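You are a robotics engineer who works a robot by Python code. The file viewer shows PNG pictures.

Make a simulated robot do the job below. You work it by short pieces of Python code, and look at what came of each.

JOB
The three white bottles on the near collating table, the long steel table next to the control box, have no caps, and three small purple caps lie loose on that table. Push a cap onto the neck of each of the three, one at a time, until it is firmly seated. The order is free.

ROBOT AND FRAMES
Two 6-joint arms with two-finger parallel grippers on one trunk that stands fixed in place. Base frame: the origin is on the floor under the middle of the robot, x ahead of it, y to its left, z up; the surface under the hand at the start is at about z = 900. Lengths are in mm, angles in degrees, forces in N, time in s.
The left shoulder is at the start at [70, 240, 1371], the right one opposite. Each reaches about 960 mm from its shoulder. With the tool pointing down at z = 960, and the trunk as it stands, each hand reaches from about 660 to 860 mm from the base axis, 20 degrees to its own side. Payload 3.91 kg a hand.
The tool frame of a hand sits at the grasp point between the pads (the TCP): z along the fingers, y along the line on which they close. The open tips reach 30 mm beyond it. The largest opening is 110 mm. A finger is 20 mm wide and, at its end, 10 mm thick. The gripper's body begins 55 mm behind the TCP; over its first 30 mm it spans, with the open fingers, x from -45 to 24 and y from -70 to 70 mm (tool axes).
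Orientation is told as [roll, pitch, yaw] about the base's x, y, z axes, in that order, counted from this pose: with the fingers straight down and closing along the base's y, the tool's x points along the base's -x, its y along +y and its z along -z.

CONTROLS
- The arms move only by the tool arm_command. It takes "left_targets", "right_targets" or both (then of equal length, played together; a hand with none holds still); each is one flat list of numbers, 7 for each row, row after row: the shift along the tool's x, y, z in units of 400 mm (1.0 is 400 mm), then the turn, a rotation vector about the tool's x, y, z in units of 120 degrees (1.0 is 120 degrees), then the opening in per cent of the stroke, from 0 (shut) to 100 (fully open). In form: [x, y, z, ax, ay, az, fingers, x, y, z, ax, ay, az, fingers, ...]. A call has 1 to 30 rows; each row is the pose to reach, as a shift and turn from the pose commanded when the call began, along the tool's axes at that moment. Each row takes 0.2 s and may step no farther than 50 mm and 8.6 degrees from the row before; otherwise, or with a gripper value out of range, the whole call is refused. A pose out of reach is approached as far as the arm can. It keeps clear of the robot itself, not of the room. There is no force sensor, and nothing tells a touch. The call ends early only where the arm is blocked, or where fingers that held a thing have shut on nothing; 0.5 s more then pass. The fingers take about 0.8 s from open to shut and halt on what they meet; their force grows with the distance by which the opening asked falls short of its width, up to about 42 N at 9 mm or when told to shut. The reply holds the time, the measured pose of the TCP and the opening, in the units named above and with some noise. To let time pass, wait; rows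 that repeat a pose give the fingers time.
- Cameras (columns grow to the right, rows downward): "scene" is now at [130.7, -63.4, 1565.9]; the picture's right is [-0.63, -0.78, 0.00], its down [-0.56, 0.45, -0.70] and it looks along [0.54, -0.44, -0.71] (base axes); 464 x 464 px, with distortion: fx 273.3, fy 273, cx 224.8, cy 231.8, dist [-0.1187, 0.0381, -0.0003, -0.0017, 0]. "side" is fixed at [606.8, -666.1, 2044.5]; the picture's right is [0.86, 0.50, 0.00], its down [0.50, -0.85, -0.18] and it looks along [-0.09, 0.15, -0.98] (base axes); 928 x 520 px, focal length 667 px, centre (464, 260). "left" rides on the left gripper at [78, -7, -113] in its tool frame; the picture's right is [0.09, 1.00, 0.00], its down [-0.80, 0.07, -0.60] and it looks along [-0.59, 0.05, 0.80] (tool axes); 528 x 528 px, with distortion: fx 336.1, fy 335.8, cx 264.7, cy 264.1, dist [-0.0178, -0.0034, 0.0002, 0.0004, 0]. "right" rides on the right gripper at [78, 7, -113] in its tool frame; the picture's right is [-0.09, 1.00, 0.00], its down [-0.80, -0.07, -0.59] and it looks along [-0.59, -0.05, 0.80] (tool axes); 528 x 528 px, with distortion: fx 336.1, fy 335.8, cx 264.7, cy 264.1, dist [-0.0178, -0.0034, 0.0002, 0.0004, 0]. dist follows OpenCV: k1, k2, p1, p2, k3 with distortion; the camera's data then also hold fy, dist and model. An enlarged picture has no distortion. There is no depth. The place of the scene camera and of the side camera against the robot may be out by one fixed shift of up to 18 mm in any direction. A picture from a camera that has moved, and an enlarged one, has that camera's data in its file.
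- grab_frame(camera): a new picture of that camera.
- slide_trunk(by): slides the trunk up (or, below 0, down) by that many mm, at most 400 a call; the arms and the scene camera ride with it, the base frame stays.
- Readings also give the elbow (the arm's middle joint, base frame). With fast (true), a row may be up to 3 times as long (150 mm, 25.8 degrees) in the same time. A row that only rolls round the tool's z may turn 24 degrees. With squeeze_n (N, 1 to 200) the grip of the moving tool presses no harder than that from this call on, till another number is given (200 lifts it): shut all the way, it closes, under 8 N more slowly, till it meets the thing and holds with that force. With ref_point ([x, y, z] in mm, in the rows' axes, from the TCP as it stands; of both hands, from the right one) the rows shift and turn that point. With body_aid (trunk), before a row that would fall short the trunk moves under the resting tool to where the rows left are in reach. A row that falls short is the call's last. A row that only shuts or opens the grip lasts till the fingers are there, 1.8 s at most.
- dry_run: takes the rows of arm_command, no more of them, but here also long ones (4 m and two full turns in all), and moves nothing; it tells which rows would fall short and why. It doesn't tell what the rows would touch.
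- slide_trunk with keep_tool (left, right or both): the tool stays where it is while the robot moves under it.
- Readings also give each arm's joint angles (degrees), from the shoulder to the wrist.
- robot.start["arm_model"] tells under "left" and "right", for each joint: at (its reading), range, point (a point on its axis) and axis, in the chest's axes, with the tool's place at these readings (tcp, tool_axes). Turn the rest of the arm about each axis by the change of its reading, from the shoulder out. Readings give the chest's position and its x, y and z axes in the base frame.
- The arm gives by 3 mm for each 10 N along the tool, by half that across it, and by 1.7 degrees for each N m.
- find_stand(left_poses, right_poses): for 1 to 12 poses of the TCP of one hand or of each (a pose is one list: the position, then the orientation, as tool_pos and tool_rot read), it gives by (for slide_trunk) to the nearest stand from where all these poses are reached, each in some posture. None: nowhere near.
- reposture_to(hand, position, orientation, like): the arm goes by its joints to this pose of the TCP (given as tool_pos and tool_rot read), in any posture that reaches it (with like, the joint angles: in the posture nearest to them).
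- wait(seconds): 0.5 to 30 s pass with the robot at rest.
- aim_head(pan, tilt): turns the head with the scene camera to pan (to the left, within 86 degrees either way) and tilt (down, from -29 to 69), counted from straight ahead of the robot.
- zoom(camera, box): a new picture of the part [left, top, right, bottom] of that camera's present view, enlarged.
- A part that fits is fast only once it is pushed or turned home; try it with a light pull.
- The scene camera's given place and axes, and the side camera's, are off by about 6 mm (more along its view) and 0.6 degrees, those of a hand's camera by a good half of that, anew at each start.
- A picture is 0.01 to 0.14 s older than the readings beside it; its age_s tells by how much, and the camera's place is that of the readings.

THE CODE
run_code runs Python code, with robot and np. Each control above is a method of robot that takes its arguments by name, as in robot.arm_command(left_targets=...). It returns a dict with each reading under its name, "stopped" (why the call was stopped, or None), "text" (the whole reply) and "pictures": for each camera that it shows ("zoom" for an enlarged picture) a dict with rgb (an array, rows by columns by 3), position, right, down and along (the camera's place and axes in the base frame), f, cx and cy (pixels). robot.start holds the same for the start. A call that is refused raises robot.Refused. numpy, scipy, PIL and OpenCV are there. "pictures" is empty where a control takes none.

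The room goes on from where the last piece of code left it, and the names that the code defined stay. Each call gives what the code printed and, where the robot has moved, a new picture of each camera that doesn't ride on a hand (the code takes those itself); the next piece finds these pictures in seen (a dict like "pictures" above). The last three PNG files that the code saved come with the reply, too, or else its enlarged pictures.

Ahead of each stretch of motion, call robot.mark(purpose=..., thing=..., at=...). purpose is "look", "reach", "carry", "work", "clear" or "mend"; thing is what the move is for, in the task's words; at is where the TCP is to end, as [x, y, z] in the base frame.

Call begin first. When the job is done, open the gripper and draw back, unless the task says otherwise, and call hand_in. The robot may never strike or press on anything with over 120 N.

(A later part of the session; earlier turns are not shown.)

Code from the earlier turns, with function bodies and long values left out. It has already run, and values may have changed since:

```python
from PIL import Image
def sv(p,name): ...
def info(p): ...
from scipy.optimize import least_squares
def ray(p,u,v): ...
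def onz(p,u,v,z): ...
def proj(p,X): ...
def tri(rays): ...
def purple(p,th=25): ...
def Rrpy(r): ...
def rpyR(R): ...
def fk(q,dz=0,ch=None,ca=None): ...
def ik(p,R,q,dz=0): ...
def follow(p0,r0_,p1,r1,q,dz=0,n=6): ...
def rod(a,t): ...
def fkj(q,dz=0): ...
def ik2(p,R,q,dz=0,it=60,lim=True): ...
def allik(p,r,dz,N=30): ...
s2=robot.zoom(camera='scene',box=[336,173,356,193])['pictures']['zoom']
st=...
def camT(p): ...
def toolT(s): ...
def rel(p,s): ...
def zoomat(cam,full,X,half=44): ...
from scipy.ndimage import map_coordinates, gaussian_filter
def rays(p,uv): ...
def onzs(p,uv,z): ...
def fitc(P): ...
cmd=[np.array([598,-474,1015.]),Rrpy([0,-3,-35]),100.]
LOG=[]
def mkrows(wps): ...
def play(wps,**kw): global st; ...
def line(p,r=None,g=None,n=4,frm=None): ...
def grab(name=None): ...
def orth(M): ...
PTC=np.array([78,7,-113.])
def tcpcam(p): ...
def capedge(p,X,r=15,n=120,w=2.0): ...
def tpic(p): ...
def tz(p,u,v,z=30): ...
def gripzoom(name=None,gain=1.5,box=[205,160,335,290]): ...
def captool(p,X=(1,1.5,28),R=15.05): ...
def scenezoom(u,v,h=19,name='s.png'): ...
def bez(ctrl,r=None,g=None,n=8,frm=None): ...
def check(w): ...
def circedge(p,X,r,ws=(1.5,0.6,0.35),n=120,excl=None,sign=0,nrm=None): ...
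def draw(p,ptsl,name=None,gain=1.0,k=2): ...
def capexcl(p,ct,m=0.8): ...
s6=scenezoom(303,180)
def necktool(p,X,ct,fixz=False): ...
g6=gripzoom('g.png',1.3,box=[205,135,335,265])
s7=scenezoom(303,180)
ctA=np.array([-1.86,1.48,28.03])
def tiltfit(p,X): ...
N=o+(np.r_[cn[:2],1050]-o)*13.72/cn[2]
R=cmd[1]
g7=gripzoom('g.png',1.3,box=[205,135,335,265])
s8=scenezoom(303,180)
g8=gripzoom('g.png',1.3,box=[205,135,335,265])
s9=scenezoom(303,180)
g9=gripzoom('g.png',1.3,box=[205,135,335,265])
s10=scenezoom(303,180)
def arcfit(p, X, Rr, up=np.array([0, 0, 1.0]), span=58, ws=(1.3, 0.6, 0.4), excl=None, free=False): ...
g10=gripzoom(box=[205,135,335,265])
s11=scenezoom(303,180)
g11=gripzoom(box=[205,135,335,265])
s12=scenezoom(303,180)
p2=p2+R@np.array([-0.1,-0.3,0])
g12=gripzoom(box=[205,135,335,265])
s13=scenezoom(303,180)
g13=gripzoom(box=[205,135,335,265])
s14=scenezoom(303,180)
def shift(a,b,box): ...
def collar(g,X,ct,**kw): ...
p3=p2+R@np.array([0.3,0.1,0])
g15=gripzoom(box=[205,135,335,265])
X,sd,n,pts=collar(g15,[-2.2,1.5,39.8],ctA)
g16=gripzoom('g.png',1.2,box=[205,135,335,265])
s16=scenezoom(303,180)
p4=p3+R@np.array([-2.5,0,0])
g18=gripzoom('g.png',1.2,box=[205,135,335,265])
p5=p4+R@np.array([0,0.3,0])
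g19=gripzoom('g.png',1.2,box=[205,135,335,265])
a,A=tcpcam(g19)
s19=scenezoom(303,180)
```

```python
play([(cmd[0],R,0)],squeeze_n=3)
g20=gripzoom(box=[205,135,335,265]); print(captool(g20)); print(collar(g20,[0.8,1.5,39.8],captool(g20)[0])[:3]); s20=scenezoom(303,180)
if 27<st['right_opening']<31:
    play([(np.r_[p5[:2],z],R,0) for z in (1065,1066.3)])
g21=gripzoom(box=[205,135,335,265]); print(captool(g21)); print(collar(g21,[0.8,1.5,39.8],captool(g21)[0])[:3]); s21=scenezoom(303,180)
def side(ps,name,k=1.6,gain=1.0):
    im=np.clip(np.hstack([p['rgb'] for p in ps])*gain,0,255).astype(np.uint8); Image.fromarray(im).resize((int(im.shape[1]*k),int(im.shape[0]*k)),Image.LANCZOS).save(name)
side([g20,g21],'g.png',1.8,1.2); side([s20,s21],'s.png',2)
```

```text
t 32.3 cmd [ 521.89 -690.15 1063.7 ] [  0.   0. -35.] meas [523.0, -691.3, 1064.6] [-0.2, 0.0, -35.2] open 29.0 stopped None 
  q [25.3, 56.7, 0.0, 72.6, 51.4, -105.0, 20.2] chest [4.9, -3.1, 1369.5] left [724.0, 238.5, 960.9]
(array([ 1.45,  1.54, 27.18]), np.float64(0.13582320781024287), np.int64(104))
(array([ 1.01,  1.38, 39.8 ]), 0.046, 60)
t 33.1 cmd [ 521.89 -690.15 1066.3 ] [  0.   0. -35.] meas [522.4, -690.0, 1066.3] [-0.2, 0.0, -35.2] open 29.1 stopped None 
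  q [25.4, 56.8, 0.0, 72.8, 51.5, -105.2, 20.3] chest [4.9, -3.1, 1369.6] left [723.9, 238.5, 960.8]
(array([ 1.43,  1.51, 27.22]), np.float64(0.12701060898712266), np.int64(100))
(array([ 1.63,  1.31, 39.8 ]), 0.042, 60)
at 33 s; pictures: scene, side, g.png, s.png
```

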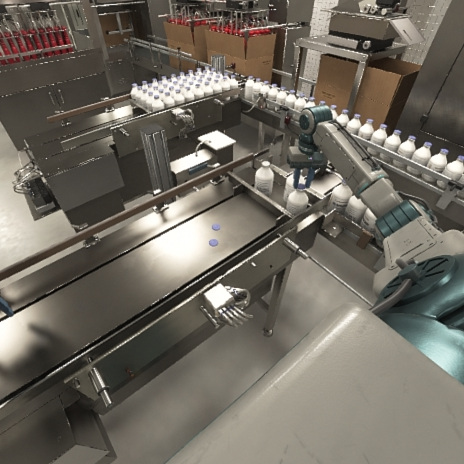

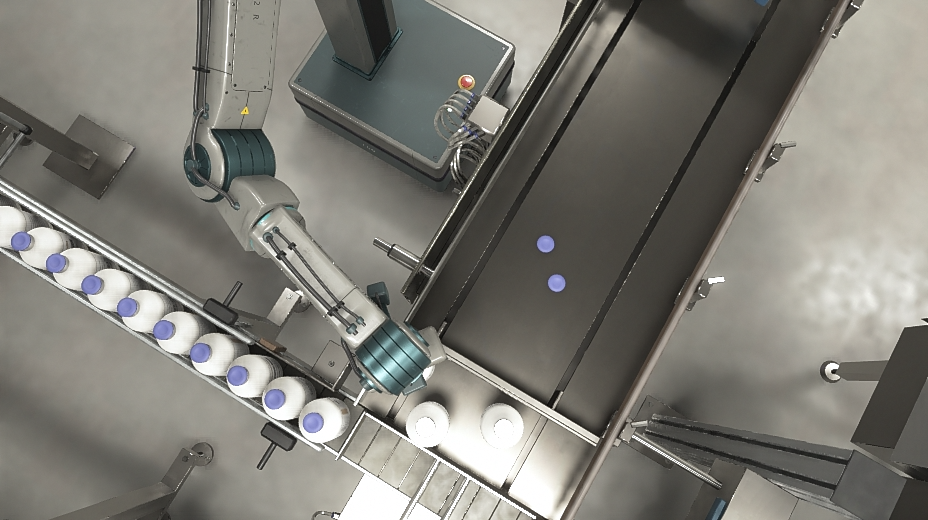

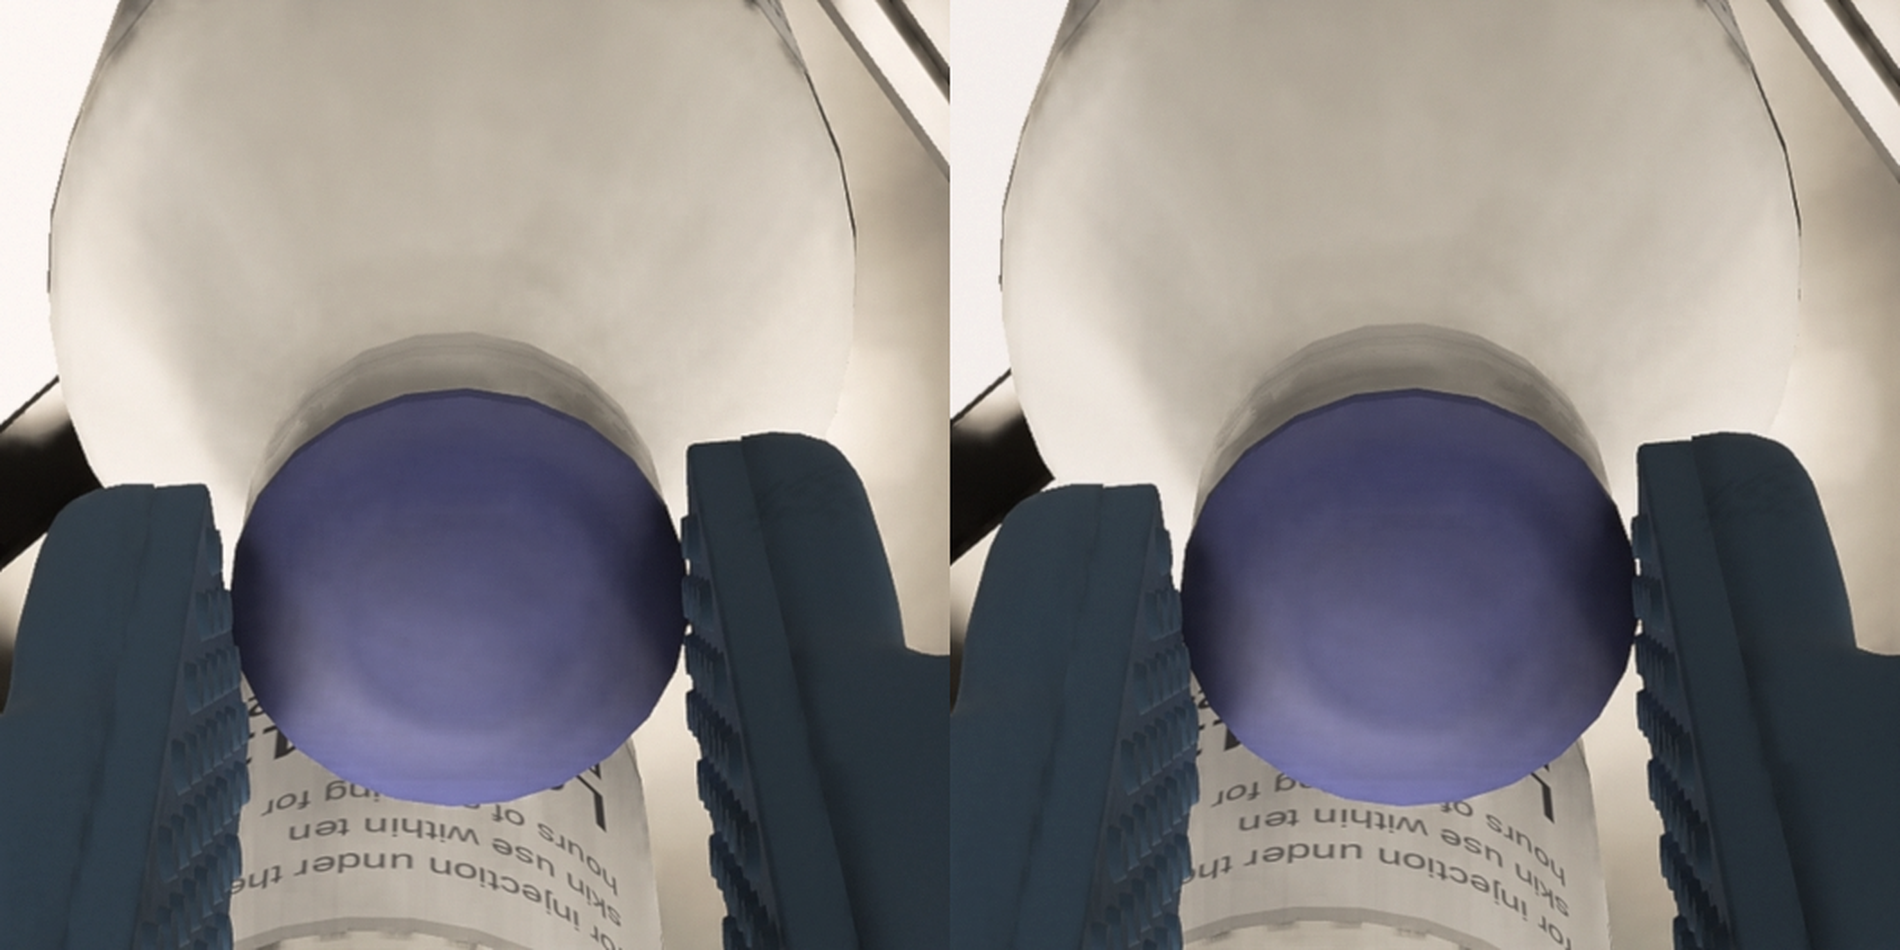

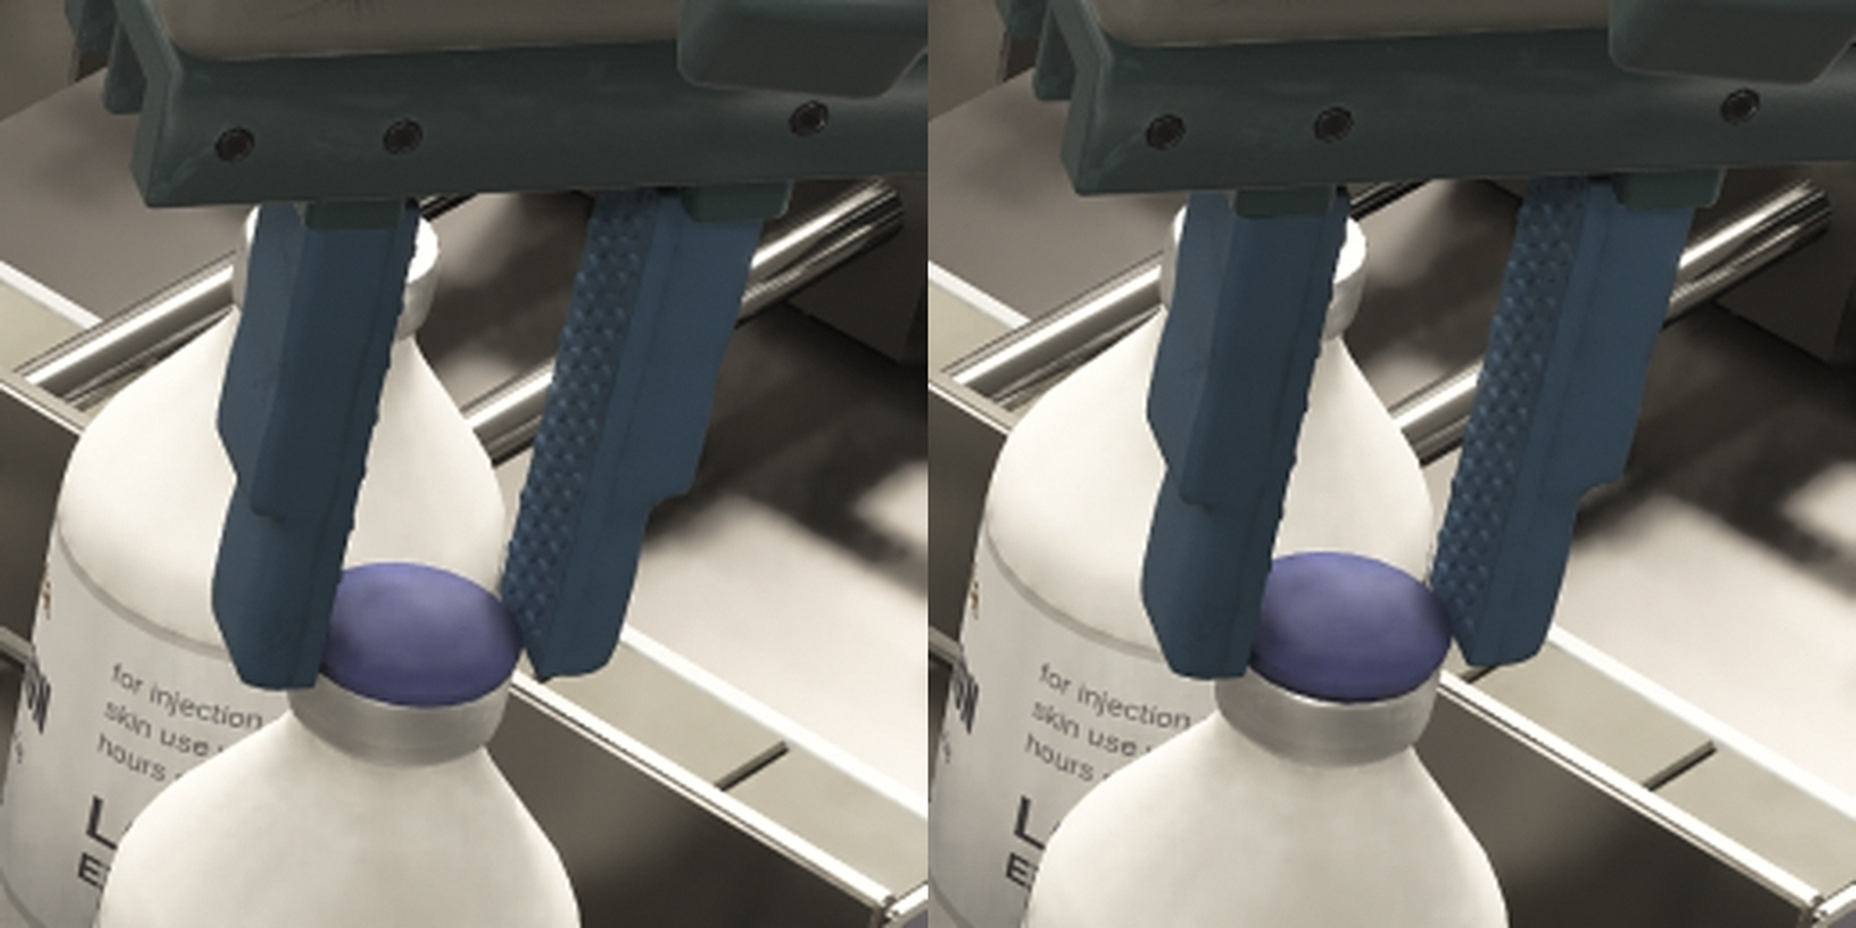

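```python
def silh(p,X,Rr,az,span,ww=1.2,mode='purple',n=60):
    a=p['rgb'].astype(float); S=gaussian_filter(a[...,1],0.7); X=np.array(X,float)
    for w in (ww,0.8,0.6):
        rr=np.linspace(Rr-w,Rr+w,81); pts=[]
        for t in np.radians(az+np.linspace(-span,span,n)):
            uv=proj(p,X+np.outer(rr,[np.cos(t),np.sin(t),0])); g=np.gradient(map_coordinates(S,[uv[:,1]-.5,uv[:,0]-.5],order=1,mode='nearest')); g=gaussian_filter(g,2)
            m=np.clip(g-0.5*g.max(),0,None)+1e-9; pts.append((uv*m[:,None]).sum(0)/m.sum())
        pts=np.array(pts); P=onzs(p,pts,X[2])[:,:2]
        s=least_squares(lambda x:np.linalg.norm(P-x,axis=1)-Rr,X[:2],loss='cauchy',f_scale=0.1); X[:2]=s.x
    s2=least_squares(lambda x:np.linalg.norm(P-x[:2],axis=1)-x[2],[X[0],X[1],Rr],loss='cauchy',f_scale=0.1)
    return X,float(np.median(np.abs(s.fun))),s2.x,pts
azs=np.degrees(np.arctan2(*(s6['position']-N)[[1,0]]))
Xc,e,fr,pts=silh(s6,N+[0,0,-10],14.1,azs,55); print('scene: collar lower edge vs top',Xc-N,e,fr[2])
ims=[]
for nme,g,s,cx0,k0 in [('rest',g16,s16,-1.8,-2.9),('after',g19,s19,1,1.1),('press1',g7,s8,-1.9,-3),('press2',g12,s13,-1.9,-2.6)]:
    Xs,e1,_,pa=silh(s,Xc,14.1,azs,55,ww=2)
    Xt,e2,fr,pb=silh(s,Xs+[0,0,10],15.1,azs+15,50,ww=2)
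    ims.append(draw(s,[pa,pb],k=3)[780:1230,400:850])
    ds=R.T@(Xt-Xs-(N-Xc))
    ctb=captool(g)[0]; zb=ctb[2]+1.4+1.5
    Xh,e3,fr2,_=silh(tpic(g),[cx0,ctb[1],zb],15.1,0,75)
    Xk=collar(g,[k0,1.5,zb+10],ctb)[0]
    dh=(Xh-Xk)[:2]
    # unknown h: true wall bottom above neck top; apparent shift = h*horizontal run per unit drop
    vs=R.T@((N-s['position'])/abs(N[2]-s['position'][2])); vh=(Xh+[13,0,0]-PTC)/(zb-PTC[2])
    A_=np.array([[1,0,vs[0]],[0,1,vs[1]],[1,0,vh[0]],[0,1,vh[1]]]); b_=np.r_[ds[:2],dh]; x=np.linalg.lstsq(A_,b_,rcond=None)[0]
    print(nme,'scene',ds[:2],'hand',dh,'R',round(fr2[2],2),'=> dx,dy,h',x,'res',A_@x-b_)
# conveyor cap
C=onz(s2,240,208,N[2]); az2=np.degrees(np.arctan2(*(s2['position']-C)[[1,0]]))
Xt,e2,fr,pb=silh(s2,C,15.1,az2,65,ww=2.5); Xs,e1,fr1,pa=silh(s2,Xt+[0,0,-10],14.1,az2-15,40,ww=2.5); print('conveyor',Xt-Xs,fr[2],fr1[2],(C-s2['position'])/abs(C[2]-s2['position'][2]))
ims.append(draw(s2,[pa,pb],k=3)[450:900,470:950]); Image.fromarray(np.hstack(ims)).save('c.png')
```

```text
scene: collar lower edge vs top [ -0.1   -0.17 -10.  ] 0.17953001802575042 12.777802359350034
rest scene [ 1.02 -0.07] hand [ 0.96 -0.16] R 15.01 => dx,dy,h [ 0.91 -0.14 -0.09] res [ 0.01 -0.02 -0.01  0.02]
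after scene [-0.31  0.74] hand [-0.38  0.56] R 15.09 => dx,dy,h [-0.47  0.61 -0.15] res [ 0.03 -0.05 -0.03  0.05]
press1 scene [ 1.26 -0.69] hand [ 1.02 -0.5 ] R 14.95 => dx,dy,h [ 1.05 -0.63 -0.1 ] res [-0.08  0.12  0.08 -0.12]
press2 scene [0.68 0.79] hand [0.51 0.2 ] R 15.06 => dx,dy,h [ 0.19  0.36 -0.45] res [ 0.11 -0.18 -0.11  0.18]
conveyor [-0.21 -0.16 10.  ] 14.320740107515439 13.810614364004447 [ 0.62 -1.52 -1.  ]
at 33 s; pictures: none, as the robot has not moved
```

View /workdir/runs/start0/c.png

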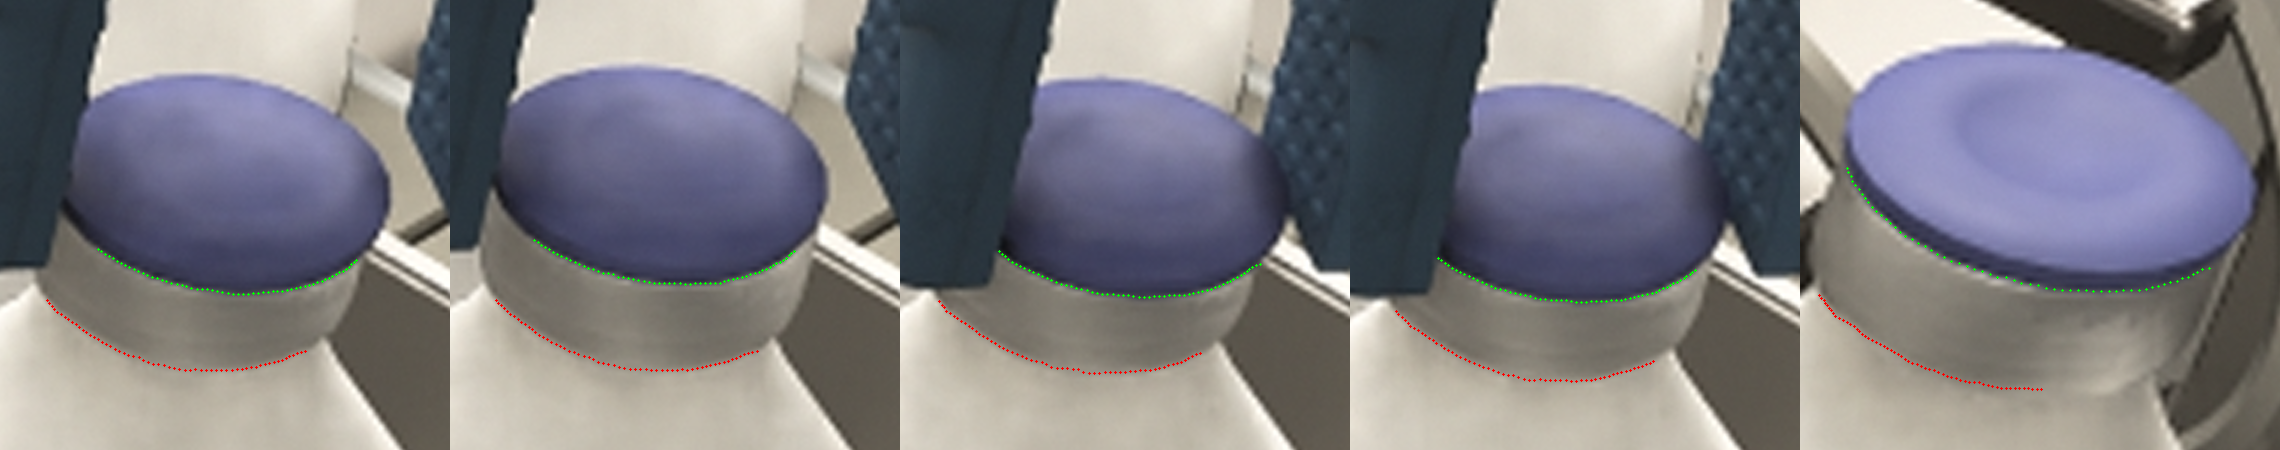

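```python
S_=[('down1073',g6,s7,[518.54,-688.66,1073]),('press1',g7,s8,[518.54,-688.66,1057.5]),('pull1',g8,s9,[518.54,-688.66,1069]),('down1073',g9,s10,[518.54,-688.66,1073]),('down',g10,s11,[519,-688,1067.5]),('down',g11,s12,[519.95,-688.91,1066]),('press2',g12,s13,[519.86,-689.21,1049.5]),('pull2',g13,s14,[519.86,-689.21,1069]),('grip',g20,s20,[521.89,-690.15,1063.7]),('pull3',g21,s21,[521.89,-690.15,1066.3])]
for nme,g,s,c in S_:
    b=shift(s6,s,(50,365,135,445))[:2]
    f=shift(s11,s,(262,300,330,345))[:2]-b
    z0=max(39.8,c[2]-1073+47.5)
    Xk=collar(g,[1.2 if c[0]>521 else -2.2,1.5,z0],captool(g)[0])[0]
    uv=proj(tpic(g),Xk+[13,0,0])[0]
    if nme=='down1073' and g is g6:
        X0=np.array([-1.84,1.54,47.2]); ft=np.array([10,-17,29.5]); f0=proj(s6,N-[0,0,10]+R@(ft-X0))[0]-f
    sol=least_squares(lambda X:np.r_[(proj(tpic(g),X+[13,0,0])[0]-uv)/2,proj(s6,N-[0,0,10]+R@(ft-X))[0]-f0-f],X0)
    act=-(sol.x-X0); cm=R.T@(np.array(c)-[518.54,-688.66,1073])
    print(f'{nme:9s} collar in tool',sol.x,'actual-cmd (tool axes, z down)',act-cm,'res',sol.fun)
print(shift(s20,s21,(50,365,135,445)),shift(s20,s21,(15,190,100,360)),shift(s6,s21,(50,365,135,445)),shift(s6,s21,(15,190,100,360)))
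for c,Rr,s in LOG[3:]: print(c,s['chest position'],np.round(np.degrees([s['chest axes'][2][0],s['chest axes'][2][1]]),3).tolist(),s['right_tool_rot'])
```

```text
down1073  collar in tool [-1.83  1.55 47.19] actual-cmd (tool axes, z down) [-0.01 -0.01  0.01] res [-0.01 -0.    0.01  0.  ]
press1    collar in tool [-2.54  2.06 38.12] actual-cmd (tool axes, z down) [ 0.7  -0.52 -6.42] res [-0.03 -0.02  0.03  0.02]
pull1     collar in tool [-3.44  1.66 44.21] actual-cmd (tool axes, z down) [ 1.6  -0.12 -1.01] res [ 0.9   0.51 -0.95 -0.54]
down1073  collar in tool [-1.86  3.18 47.98] actual-cmd (tool axes, z down) [ 0.02 -1.64 -0.78] res [ 0.01  0.   -0.01 -0.  ]
down      collar in tool [-3.14  1.21 41.72] actual-cmd (tool axes, z down) [ 1.3  -0.48 -0.02] res [-0.01 -0.01  0.01  0.01]
down      collar in tool [-2.3   1.04 40.73] actual-cmd (tool axes, z down) [ 1.76 -0.1  -0.53] res [-0.04 -0.02  0.04  0.02]
press2    collar in tool [-2.06  1.   38.2 ] actual-cmd (tool axes, z down) [  1.62   0.24 -14.5 ] res [-0.29 -0.16  0.31  0.18]
pull2     collar in tool [-2.43  0.57 43.61] actual-cmd (tool axes, z down) [ 1.98  0.66 -0.41] res [ 0.01  0.   -0.01 -0.  ]
grip      collar in tool [ 1.13  1.5  39.34] actual-cmd (tool axes, z down) [ 0.63 -0.66 -1.44] res [ 0.55  0.3  -0.61 -0.33]
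pull3     collar in tool [ 1.11  1.38 40.94] actual-cmd (tool axes, z down) [ 0.65 -0.54 -0.44] res [ 0.45  0.24 -0.49 -0.26]
[-0.06  0.03  1.  ] [-0.09 -0.01  1.  ] [0.47 0.23 0.98] [0.33 0.12 0.99]
[ 519. -688. 1100.] [4.6, -2.3, 1369.7] [0.183, -0.097] [0.1, 0.1, -35.2]
[ 518.54 -688.66 1073.  ] [4.7, -2.2, 1369.8] [0.189, -0.097] [0.1, 0.1, -35.2]
[ 518.54 -688.66 1057.5 ] [2.9, -0.6, 1370.3] [0.12, -0.029] [0.4, -0.2, -35.1]
[ 518.54 -688.66 1069.  ] [4.0, -1.9, 1369.4] [0.172, -0.08] [0.1, 0.1, -35.2]
[ 518.54 -688.66 1073.  ] [4.4, -2.2, 1369.4] [0.189, -0.092] [0.1, 0.1, -35.2]
[ 519.  -688.  1067.5] [4.3, -2.3, 1369.4] [0.183, -0.092] [0.1, 0.1, -35.2]
[ 519.95 -688.91 1066.  ] [4.4, -2.2, 1369.4] [0.189, -0.092] [0.1, 0.1, -35.2]
[ 519.86 -689.21 1049.5 ] [1.6, 2.1, 1370.1] [0.04, 0.12] [-0.5, -0.6, -35.3]
[ 519.86 -689.21 1069.  ] [3.5, -1.3, 1371.0] [0.178, -0.074] [0.0, 0.1, -35.1]
[ 519.86 -689.21 1067.  ] [3.8, -1.6, 1371.0] [0.189, -0.092] [0.0, 0.2, -35.1]
[ 519.67 -688.96 1064.7 ] [3.8, -1.6, 1371.0] [0.189, -0.092] [0.0, 0.2, -35.1]
[ 519.67 -688.96 1064.7 ] [3.8, -1.7, 1371.0] [0.183, -0.092] [0.1, 0.3, -35.1]
[ 521.72 -690.39 1072.  ] [3.8, -1.6, 1371.0] [0.189, -0.092] [0.2, 0.1, -35.2]
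[ 521.72 -690.39 1054.  ] [1.3, 1.0, 1370.1] [0.034, 0.074] [0.0, -0.5, -35.2]
[ 521.89 -690.15 1063.7 ] [4.9, -3.2, 1369.5] [0.189, -0.097] [0.0, 0.3, -35.2]
[ 521.89 -690.15 1063.7 ] [4.9, -3.1, 1369.5] [0.189, -0.092] [-0.2, 0.0, -35.2]
[ 521.89 -690.15 1066.3 ] [4.9, -3.1, 1369.6] [0.183, -0.092] [-0.2, 0.0, -35.2]
at 33 s; pictures: none, as the robot has not moved
```

```python
RN=13.82
def capbottom(g,zb=29.7):
    ctb=captool(g)[0]; x0=PTC+(ctb-PTC)*(zb-1.5-PTC[2])/(ctb[2]-PTC[2])
    return silh(tpic(g),[x0[0],x0[1],zb],15.1,0,70)[0],ctb
cb,ctb=capbottom(g21,30.0); print('cap bottom centre in tool',cb, 'first grip',capbottom(g11,29.7)[0])
print('offset at regrip',cb-collar(g20,[1,1.5,40.2],ctb)[0])
p6=p5+R@np.array([0.3,-0.1,0])
robot.mark(purpose='mend',thing='lift the first purple cap clear and set it on the neck again',at=[float(p6[0]),float(p6[1]),1063.6])
play([(np.r_[p6[:2],z],R,0) for z in (1076,1096,1112,1112,1098,1083,1074,1069,1066.5,1065.3)],squeeze_n=10)
g22=gripzoom(box=[205,135,335,265]); s22=scenezoom(303,180)
def stereo(g,s,cb,ctb,gap):
    Xk=collar(g,cb+[0,0,10+gap],ctb)[0]; print('hand only: cap - neck',(cb-Xk)[:2])
    b=shift(s6,s,(50,365,135,445))[:2]; f=shift(s20,s,(262,295,330,345))[:2]-b+shift(s6,s20,(50,365,135,445))[:2]
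    X0=collar(g20,[1,1.5,40.2],ctb)[0]; ft=np.array([10,-17,29.5]); f0=proj(s6,N-[0,0,10]+R@(ft-X0))[0]; uv=proj(tpic(g),Xk+[13,0,0])[0]
    sol=least_squares(lambda X:np.r_[(proj(tpic(g),X+[13,0,0])[0]-uv)/2,proj(s6,N-[0,0,10]+R@(ft-X))[0]-f0-f],X0)
    print('stereo: cap - neck',cb-sol.x+[0,0,10],sol.fun)
print(captool(g22)); stereo(g22,s22,cb,ctb,1.2); side([g22],'g.png',2,1.2)
```

```text
cap bottom centre in tool [ 0.32  1.46 30.  ] first grip [-2.25  1.45 29.7 ]
offset at regrip [ -0.54   0.11 -10.2 ]
t 35.4 cmd [ 521.59 -690.06 1065.3 ] [  0.   0. -35.] meas [521.8, -692.0, 1064.5] [-0.2, 0.1, -35.2] open 28.4 stopped None 
  q [25.5, 56.8, 0.0, 72.5, 51.5, -105.1, 20.0] chest [4.9, -3.2, 1369.5] left [724.0, 238.5, 960.7]
(array([ 1.48,  1.53, 27.13]), np.float64(0.12319589765410528), np.int64(101))
hand only: cap - neck [-0.73 -0.79]
stereo: cap - neck [-1.3  -0.84  0.2 ] [ 0.03  0.02 -0.03 -0.02]
at 35 s; pictures: scene, side, s.png, g.png
```

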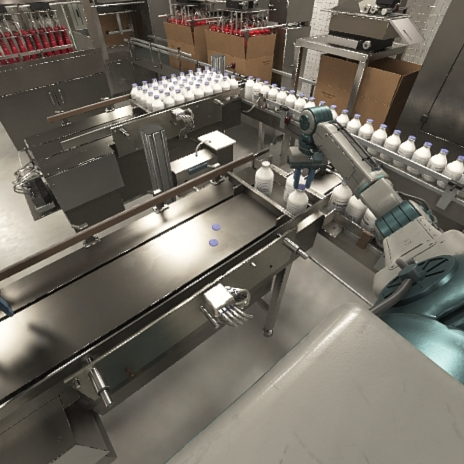

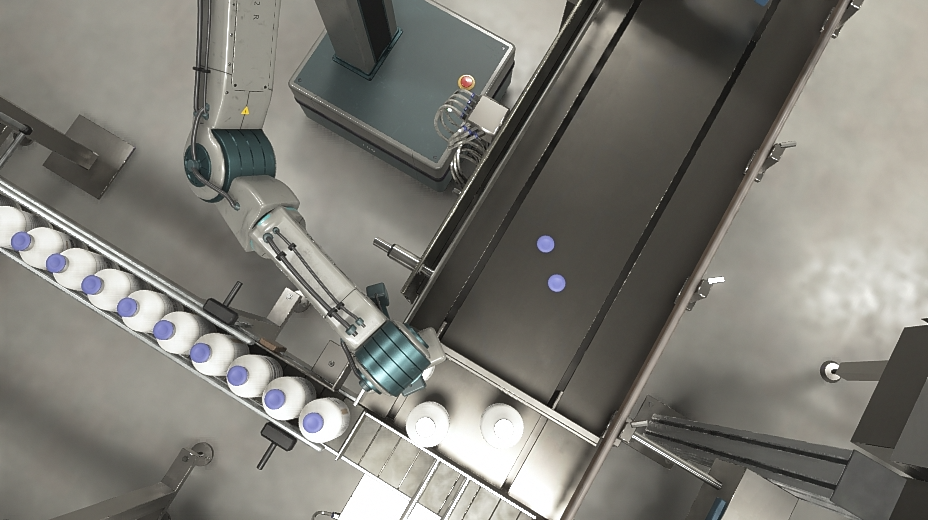

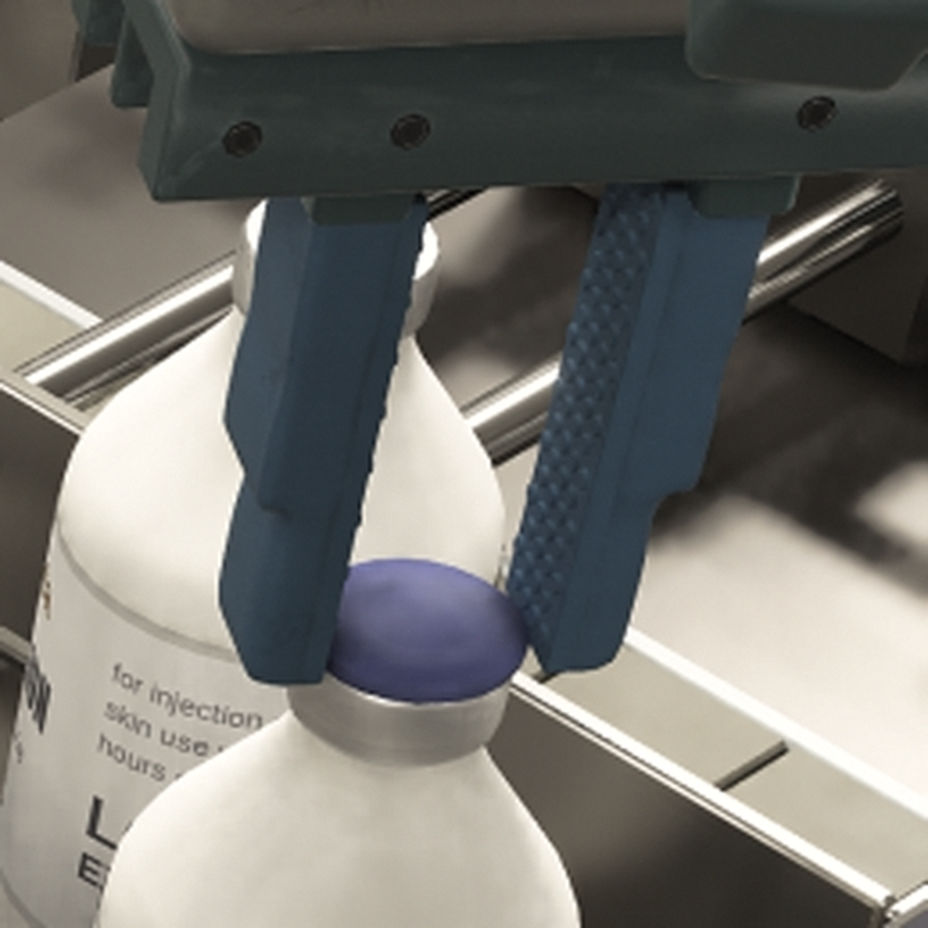

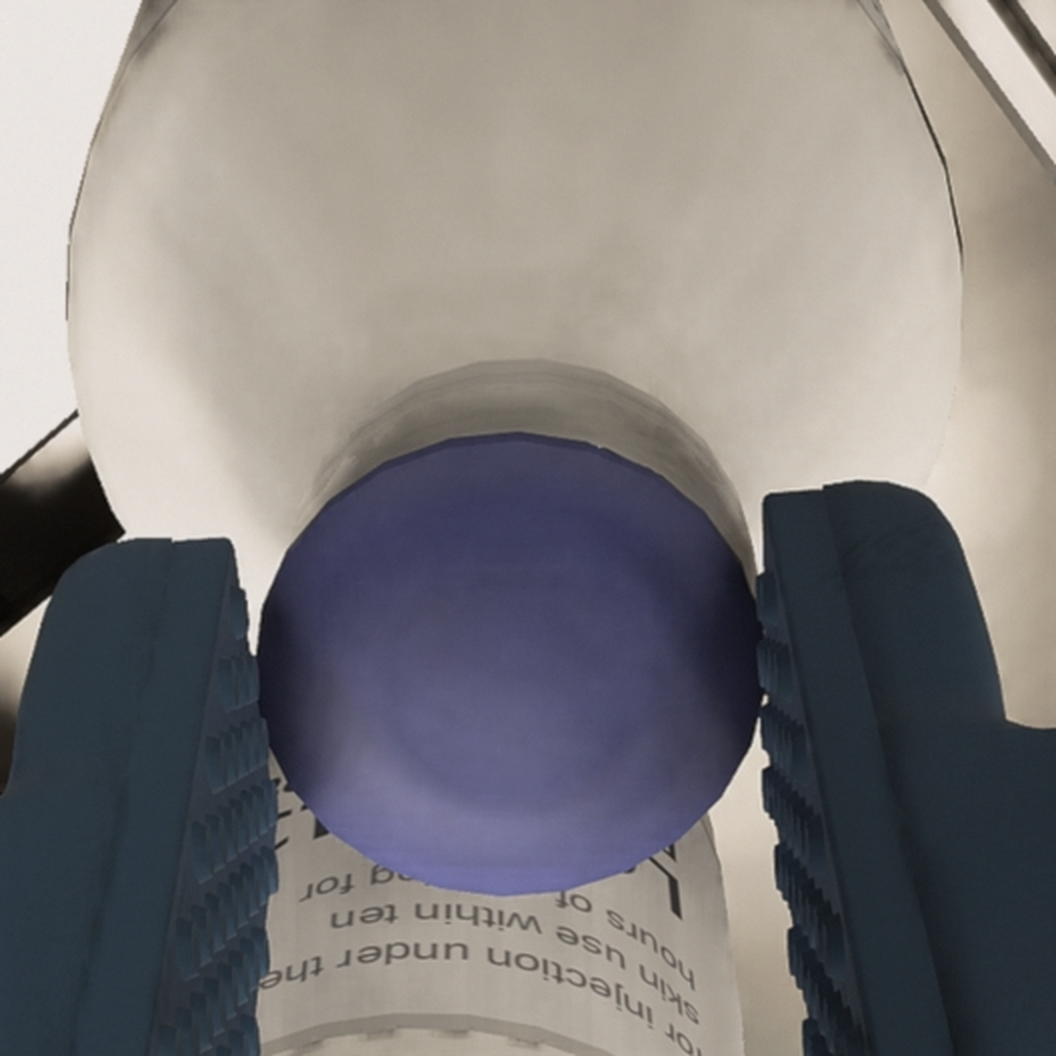

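```python
p7=p6+R@np.array([0.7,0.5,0])
play([(np.r_[p7[:2],z],R,0) for z in (1065.2,1064.8)])
g23=gripzoom(box=[205,135,335,265]); s23=scenezoom(303,180)
stereo(g23,s23,cb,ctb,0.2); side([g23],'g.png',2,1.2); print(st['chest axes'])
```

```text
t 36.0 cmd [ 521.3  -689.25 1064.8 ] [  0.   0. -35.] meas [521.9, -690.4, 1064.3] [-0.2, 0.1, -35.2] open 28.4 stopped None 
  q [25.2, 56.8, 0.0, 72.8, 51.6, -105.1, 20.3] chest [4.9, -3.1, 1369.5] left [723.9, 238.5, 960.8]
hand only: cap - neck [0.04 0.31]
stereo: cap - neck [ 0.21  0.35 -0.64] [-0.11 -0.06  0.12  0.06]
[[1.0, 0.0, -0.0033], [0.0, 1.0, 0.0016], [0.0033, -0.0016, 1.0]]
at 36 s; pictures: scene, side, s.png, g.png
```

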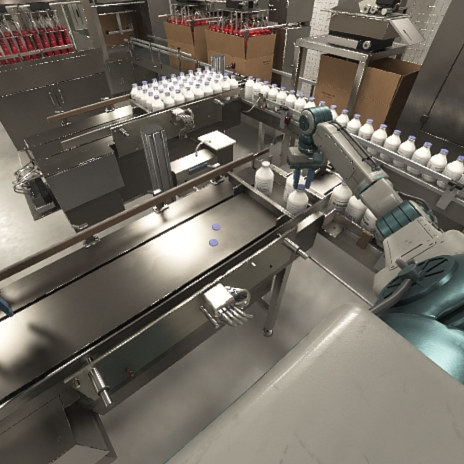

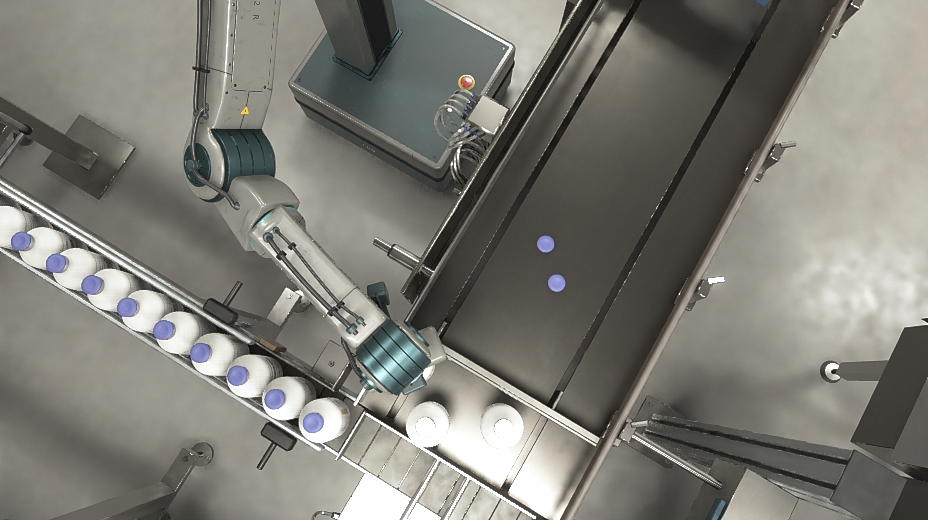

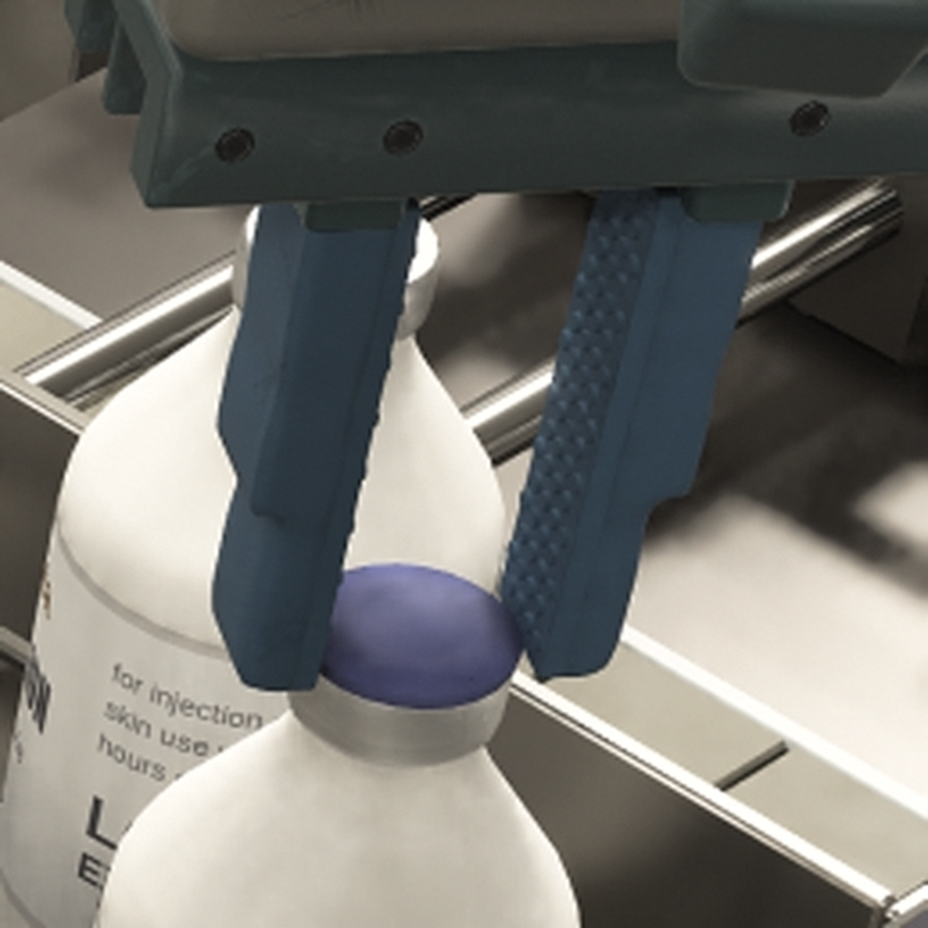

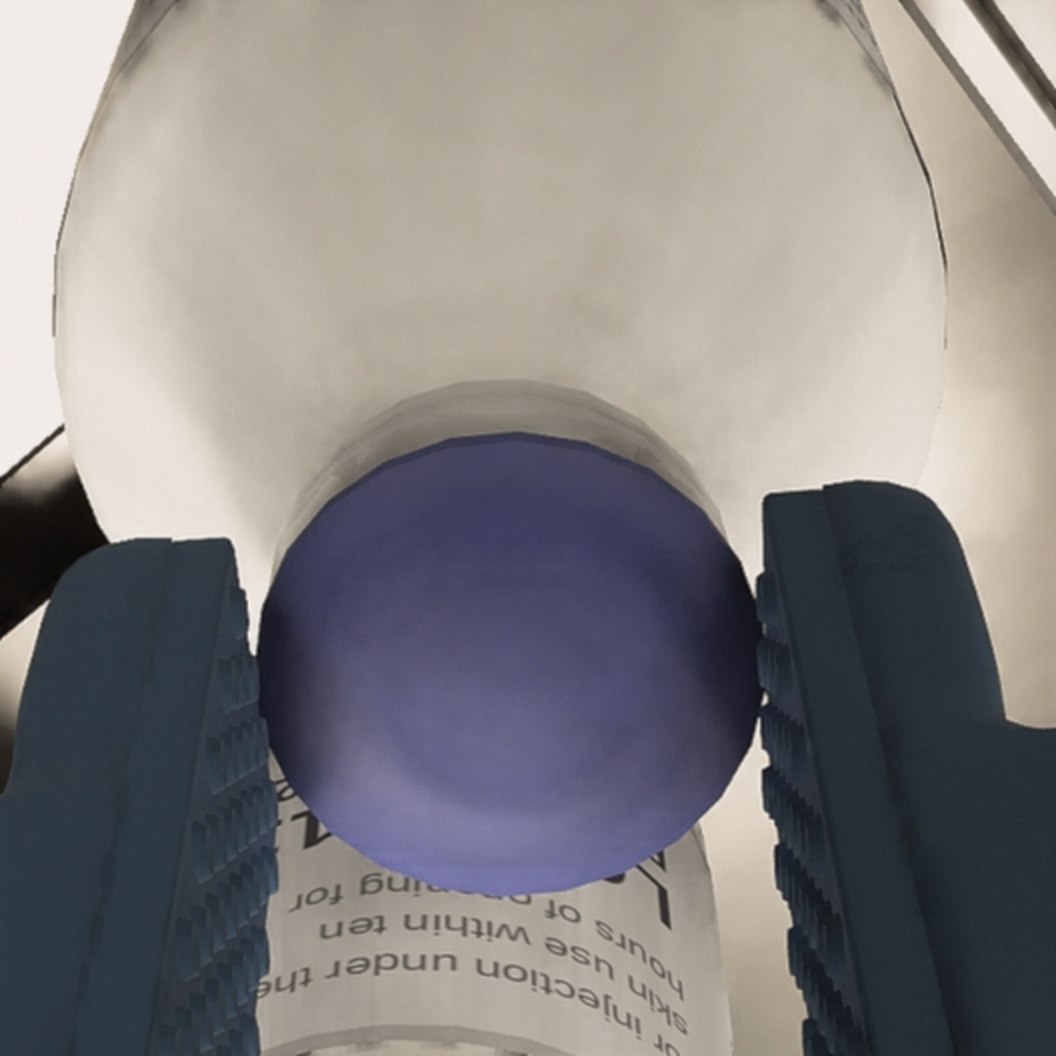

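```python
p7=p7+R@np.array([0,-0.25,0])
def at(p,z,g): return (np.r_[p[:2],z],R,g)
def capoff(g,zb,x0=0.3):
    Xh=silh(tpic(g),[x0,1.5,zb],15.1,0,70,ww=2.2)[0]
    Xk=collar(g,Xh+[0,0,10],Xh-[0,0,1.5])[0]; print('cap',Xh,'cap - neck',(Xh-Xk)[:2]); return Xh
robot.mark(purpose='work',thing='press the first purple cap home with the shut finger tips',at=[float(p7[0]),float(p7[1]),1049.5])
play([at(p7,1064.2,0),at(p7,1064.2,32)])
g24=gripzoom(box=[205,135,335,265]); capoff(g24,30.0)
play([at(p7,1070,32),at(p7,1070,0)],squeeze_n=25)
g25=gripzoom(box=[205,135,335,265]); capoff(g25,36.0)
if st['right_opening']<4:
    play([at(p7,z,0) for z in (1068,1066,1063,1059.5,1056,1052.5,1049.5,1049.5,1049.5,1049.5,1049.5)])
g26=gripzoom(box=[205,135,335,265]); capoff(g26,33.5); s26=scenezoom(303,180); print(st['chest axes'])
side([g24,g25,g26],'g.png',1.3,1.2)
```

```text
t 37.5 cmd [ 521.16 -689.45 1064.2 ] [  0.   0. -35.] meas [521.9, -689.0, 1063.8] [-0.1, 0.2, -35.1] open 36.8 stopped None 
  q [25.0, 56.9, 0.0, 73.1, 51.7, -105.0, 20.5] chest [5.0, -3.1, 1369.5] left [724.0, 238.5, 960.7]
cap [-0.12  1.28 30.  ] cap - neck [0.36 0.45]
t 39.3 cmd [ 521.16 -689.45 1070.  ] [  0.   0. -35.] meas [521.7, -689.3, 1070.8] [0.0, -0.1, -35.1] open 0.0 stopped None 
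  q [25.3, 57.2, 0.0, 73.4, 52.0, -105.5, 20.6] chest [4.7, -3.1, 1369.6] left [723.8, 238.5, 960.9]
cap [ 0.41  1.36 36.  ] cap - neck [0.37 0.36]
t 41.5 cmd [ 521.16 -689.45 1049.5 ] [  0.   0. -35.] meas [520.7, -687.8, 1068.2] [-0.3, -0.8, -35.1] open 0.0 stopped None 
  q [25.2, 56.7, 0.0, 72.8, 51.1, -104.3, 20.1] chest [0.4, 2.1, 1370.6] left [722.8, 240.9, 960.4]
cap [ 0.11  1.03 33.5 ] cap - neck [0.35 0.03]
[[1.0, 0.0, -0.0003], [0.0, 1.0, -0.0022], [0.0003, 0.0022, 1.0]]
at 42 s; pictures: scene, side, s.png
```

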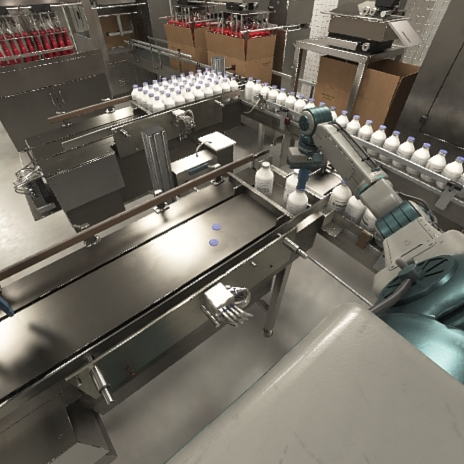

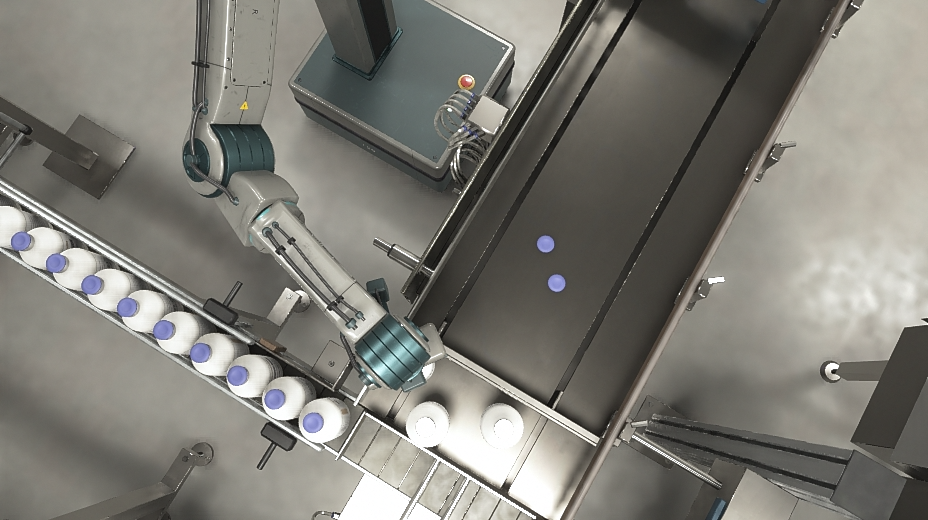

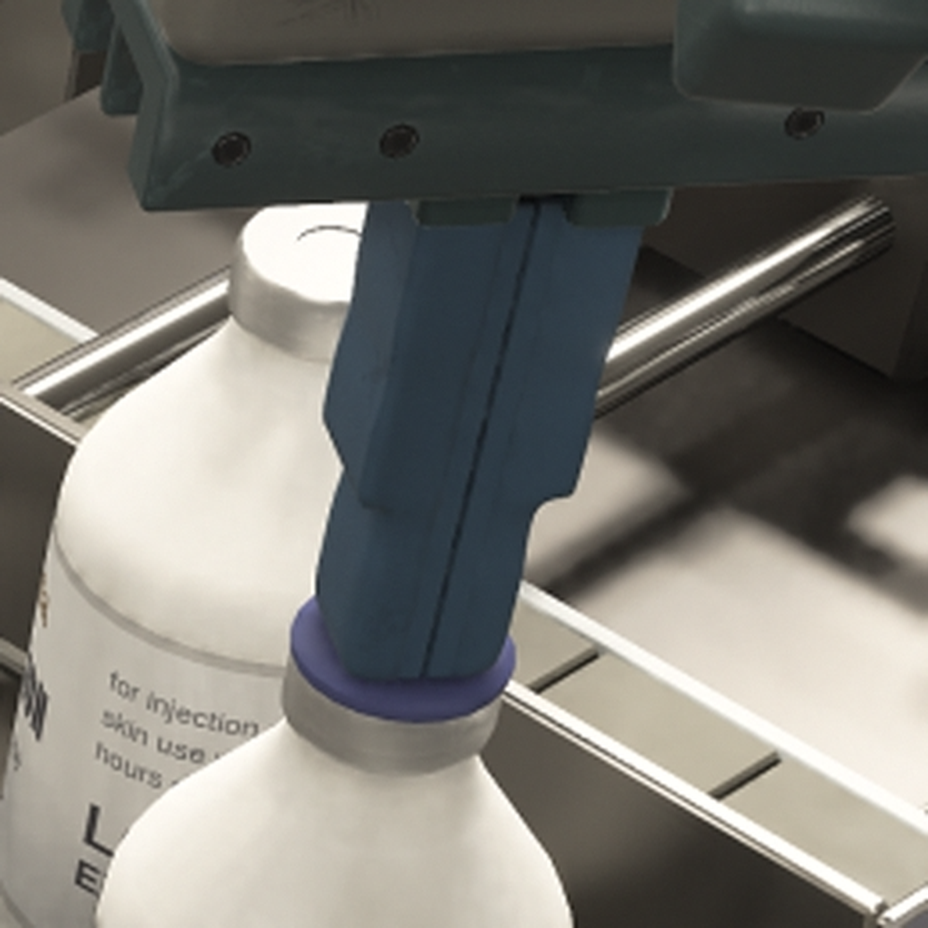

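```python
robot.mark(purpose='work',thing='check the first purple cap with a light pull',at=[float(p7[0]),float(p7[1]),1067.0])
play([at(p7,z,0) for z in (1054,1059,1063,1065.5,1067.5,1070)]+[at(p7,1070,32)])
g27=gripzoom(box=[205,135,335,265]); capoff(g27,36.0); s27=scenezoom(303,180)
play([at(p7,z,32) for z in (1067.5,1065.3,1064.3)])
g28=gripzoom(box=[205,135,335,265]); capoff(g28,30.2); print(captool(g28)); s28=scenezoom(303,180)
side([g25,g27],'g.png',1.8,1.2)
```

```text
t 43.5 cmd [ 521.16 -689.45 1070.  ] [  0.   0. -35.] meas [520.5, -690.2, 1069.1] [0.0, 0.1, -35.1] open 35.0 stopped None 
  q [25.2, 57.3, 0.0, 73.4, 52.2, -105.4, 20.6] chest [5.2, -1.1, 1369.4] left [724.1, 238.8, 961.2]
cap [ 0.1  1.7 36. ] cap - neck [ 0.51 -0.15]
t 44.4 cmd [ 521.16 -689.45 1064.3 ] [  0.   0. -35.] meas [520.5, -689.9, 1064.4] [0.0, 0.1, -35.1] open 35.0 stopped None 
  q [24.8, 57.1, 0.0, 73.2, 52.1, -104.9, 20.5] chest [5.2, -1.3, 1369.4] left [724.4, 238.5, 961.4]
cap [-0.2   1.67 30.2 ] cap - neck [ 0.52 -0.15]
(array([ 0.56,  1.68, 28.11]), np.float64(0.14208542693689646), np.int64(120))
at 44 s; pictures: scene, side, s.png, g.png
```

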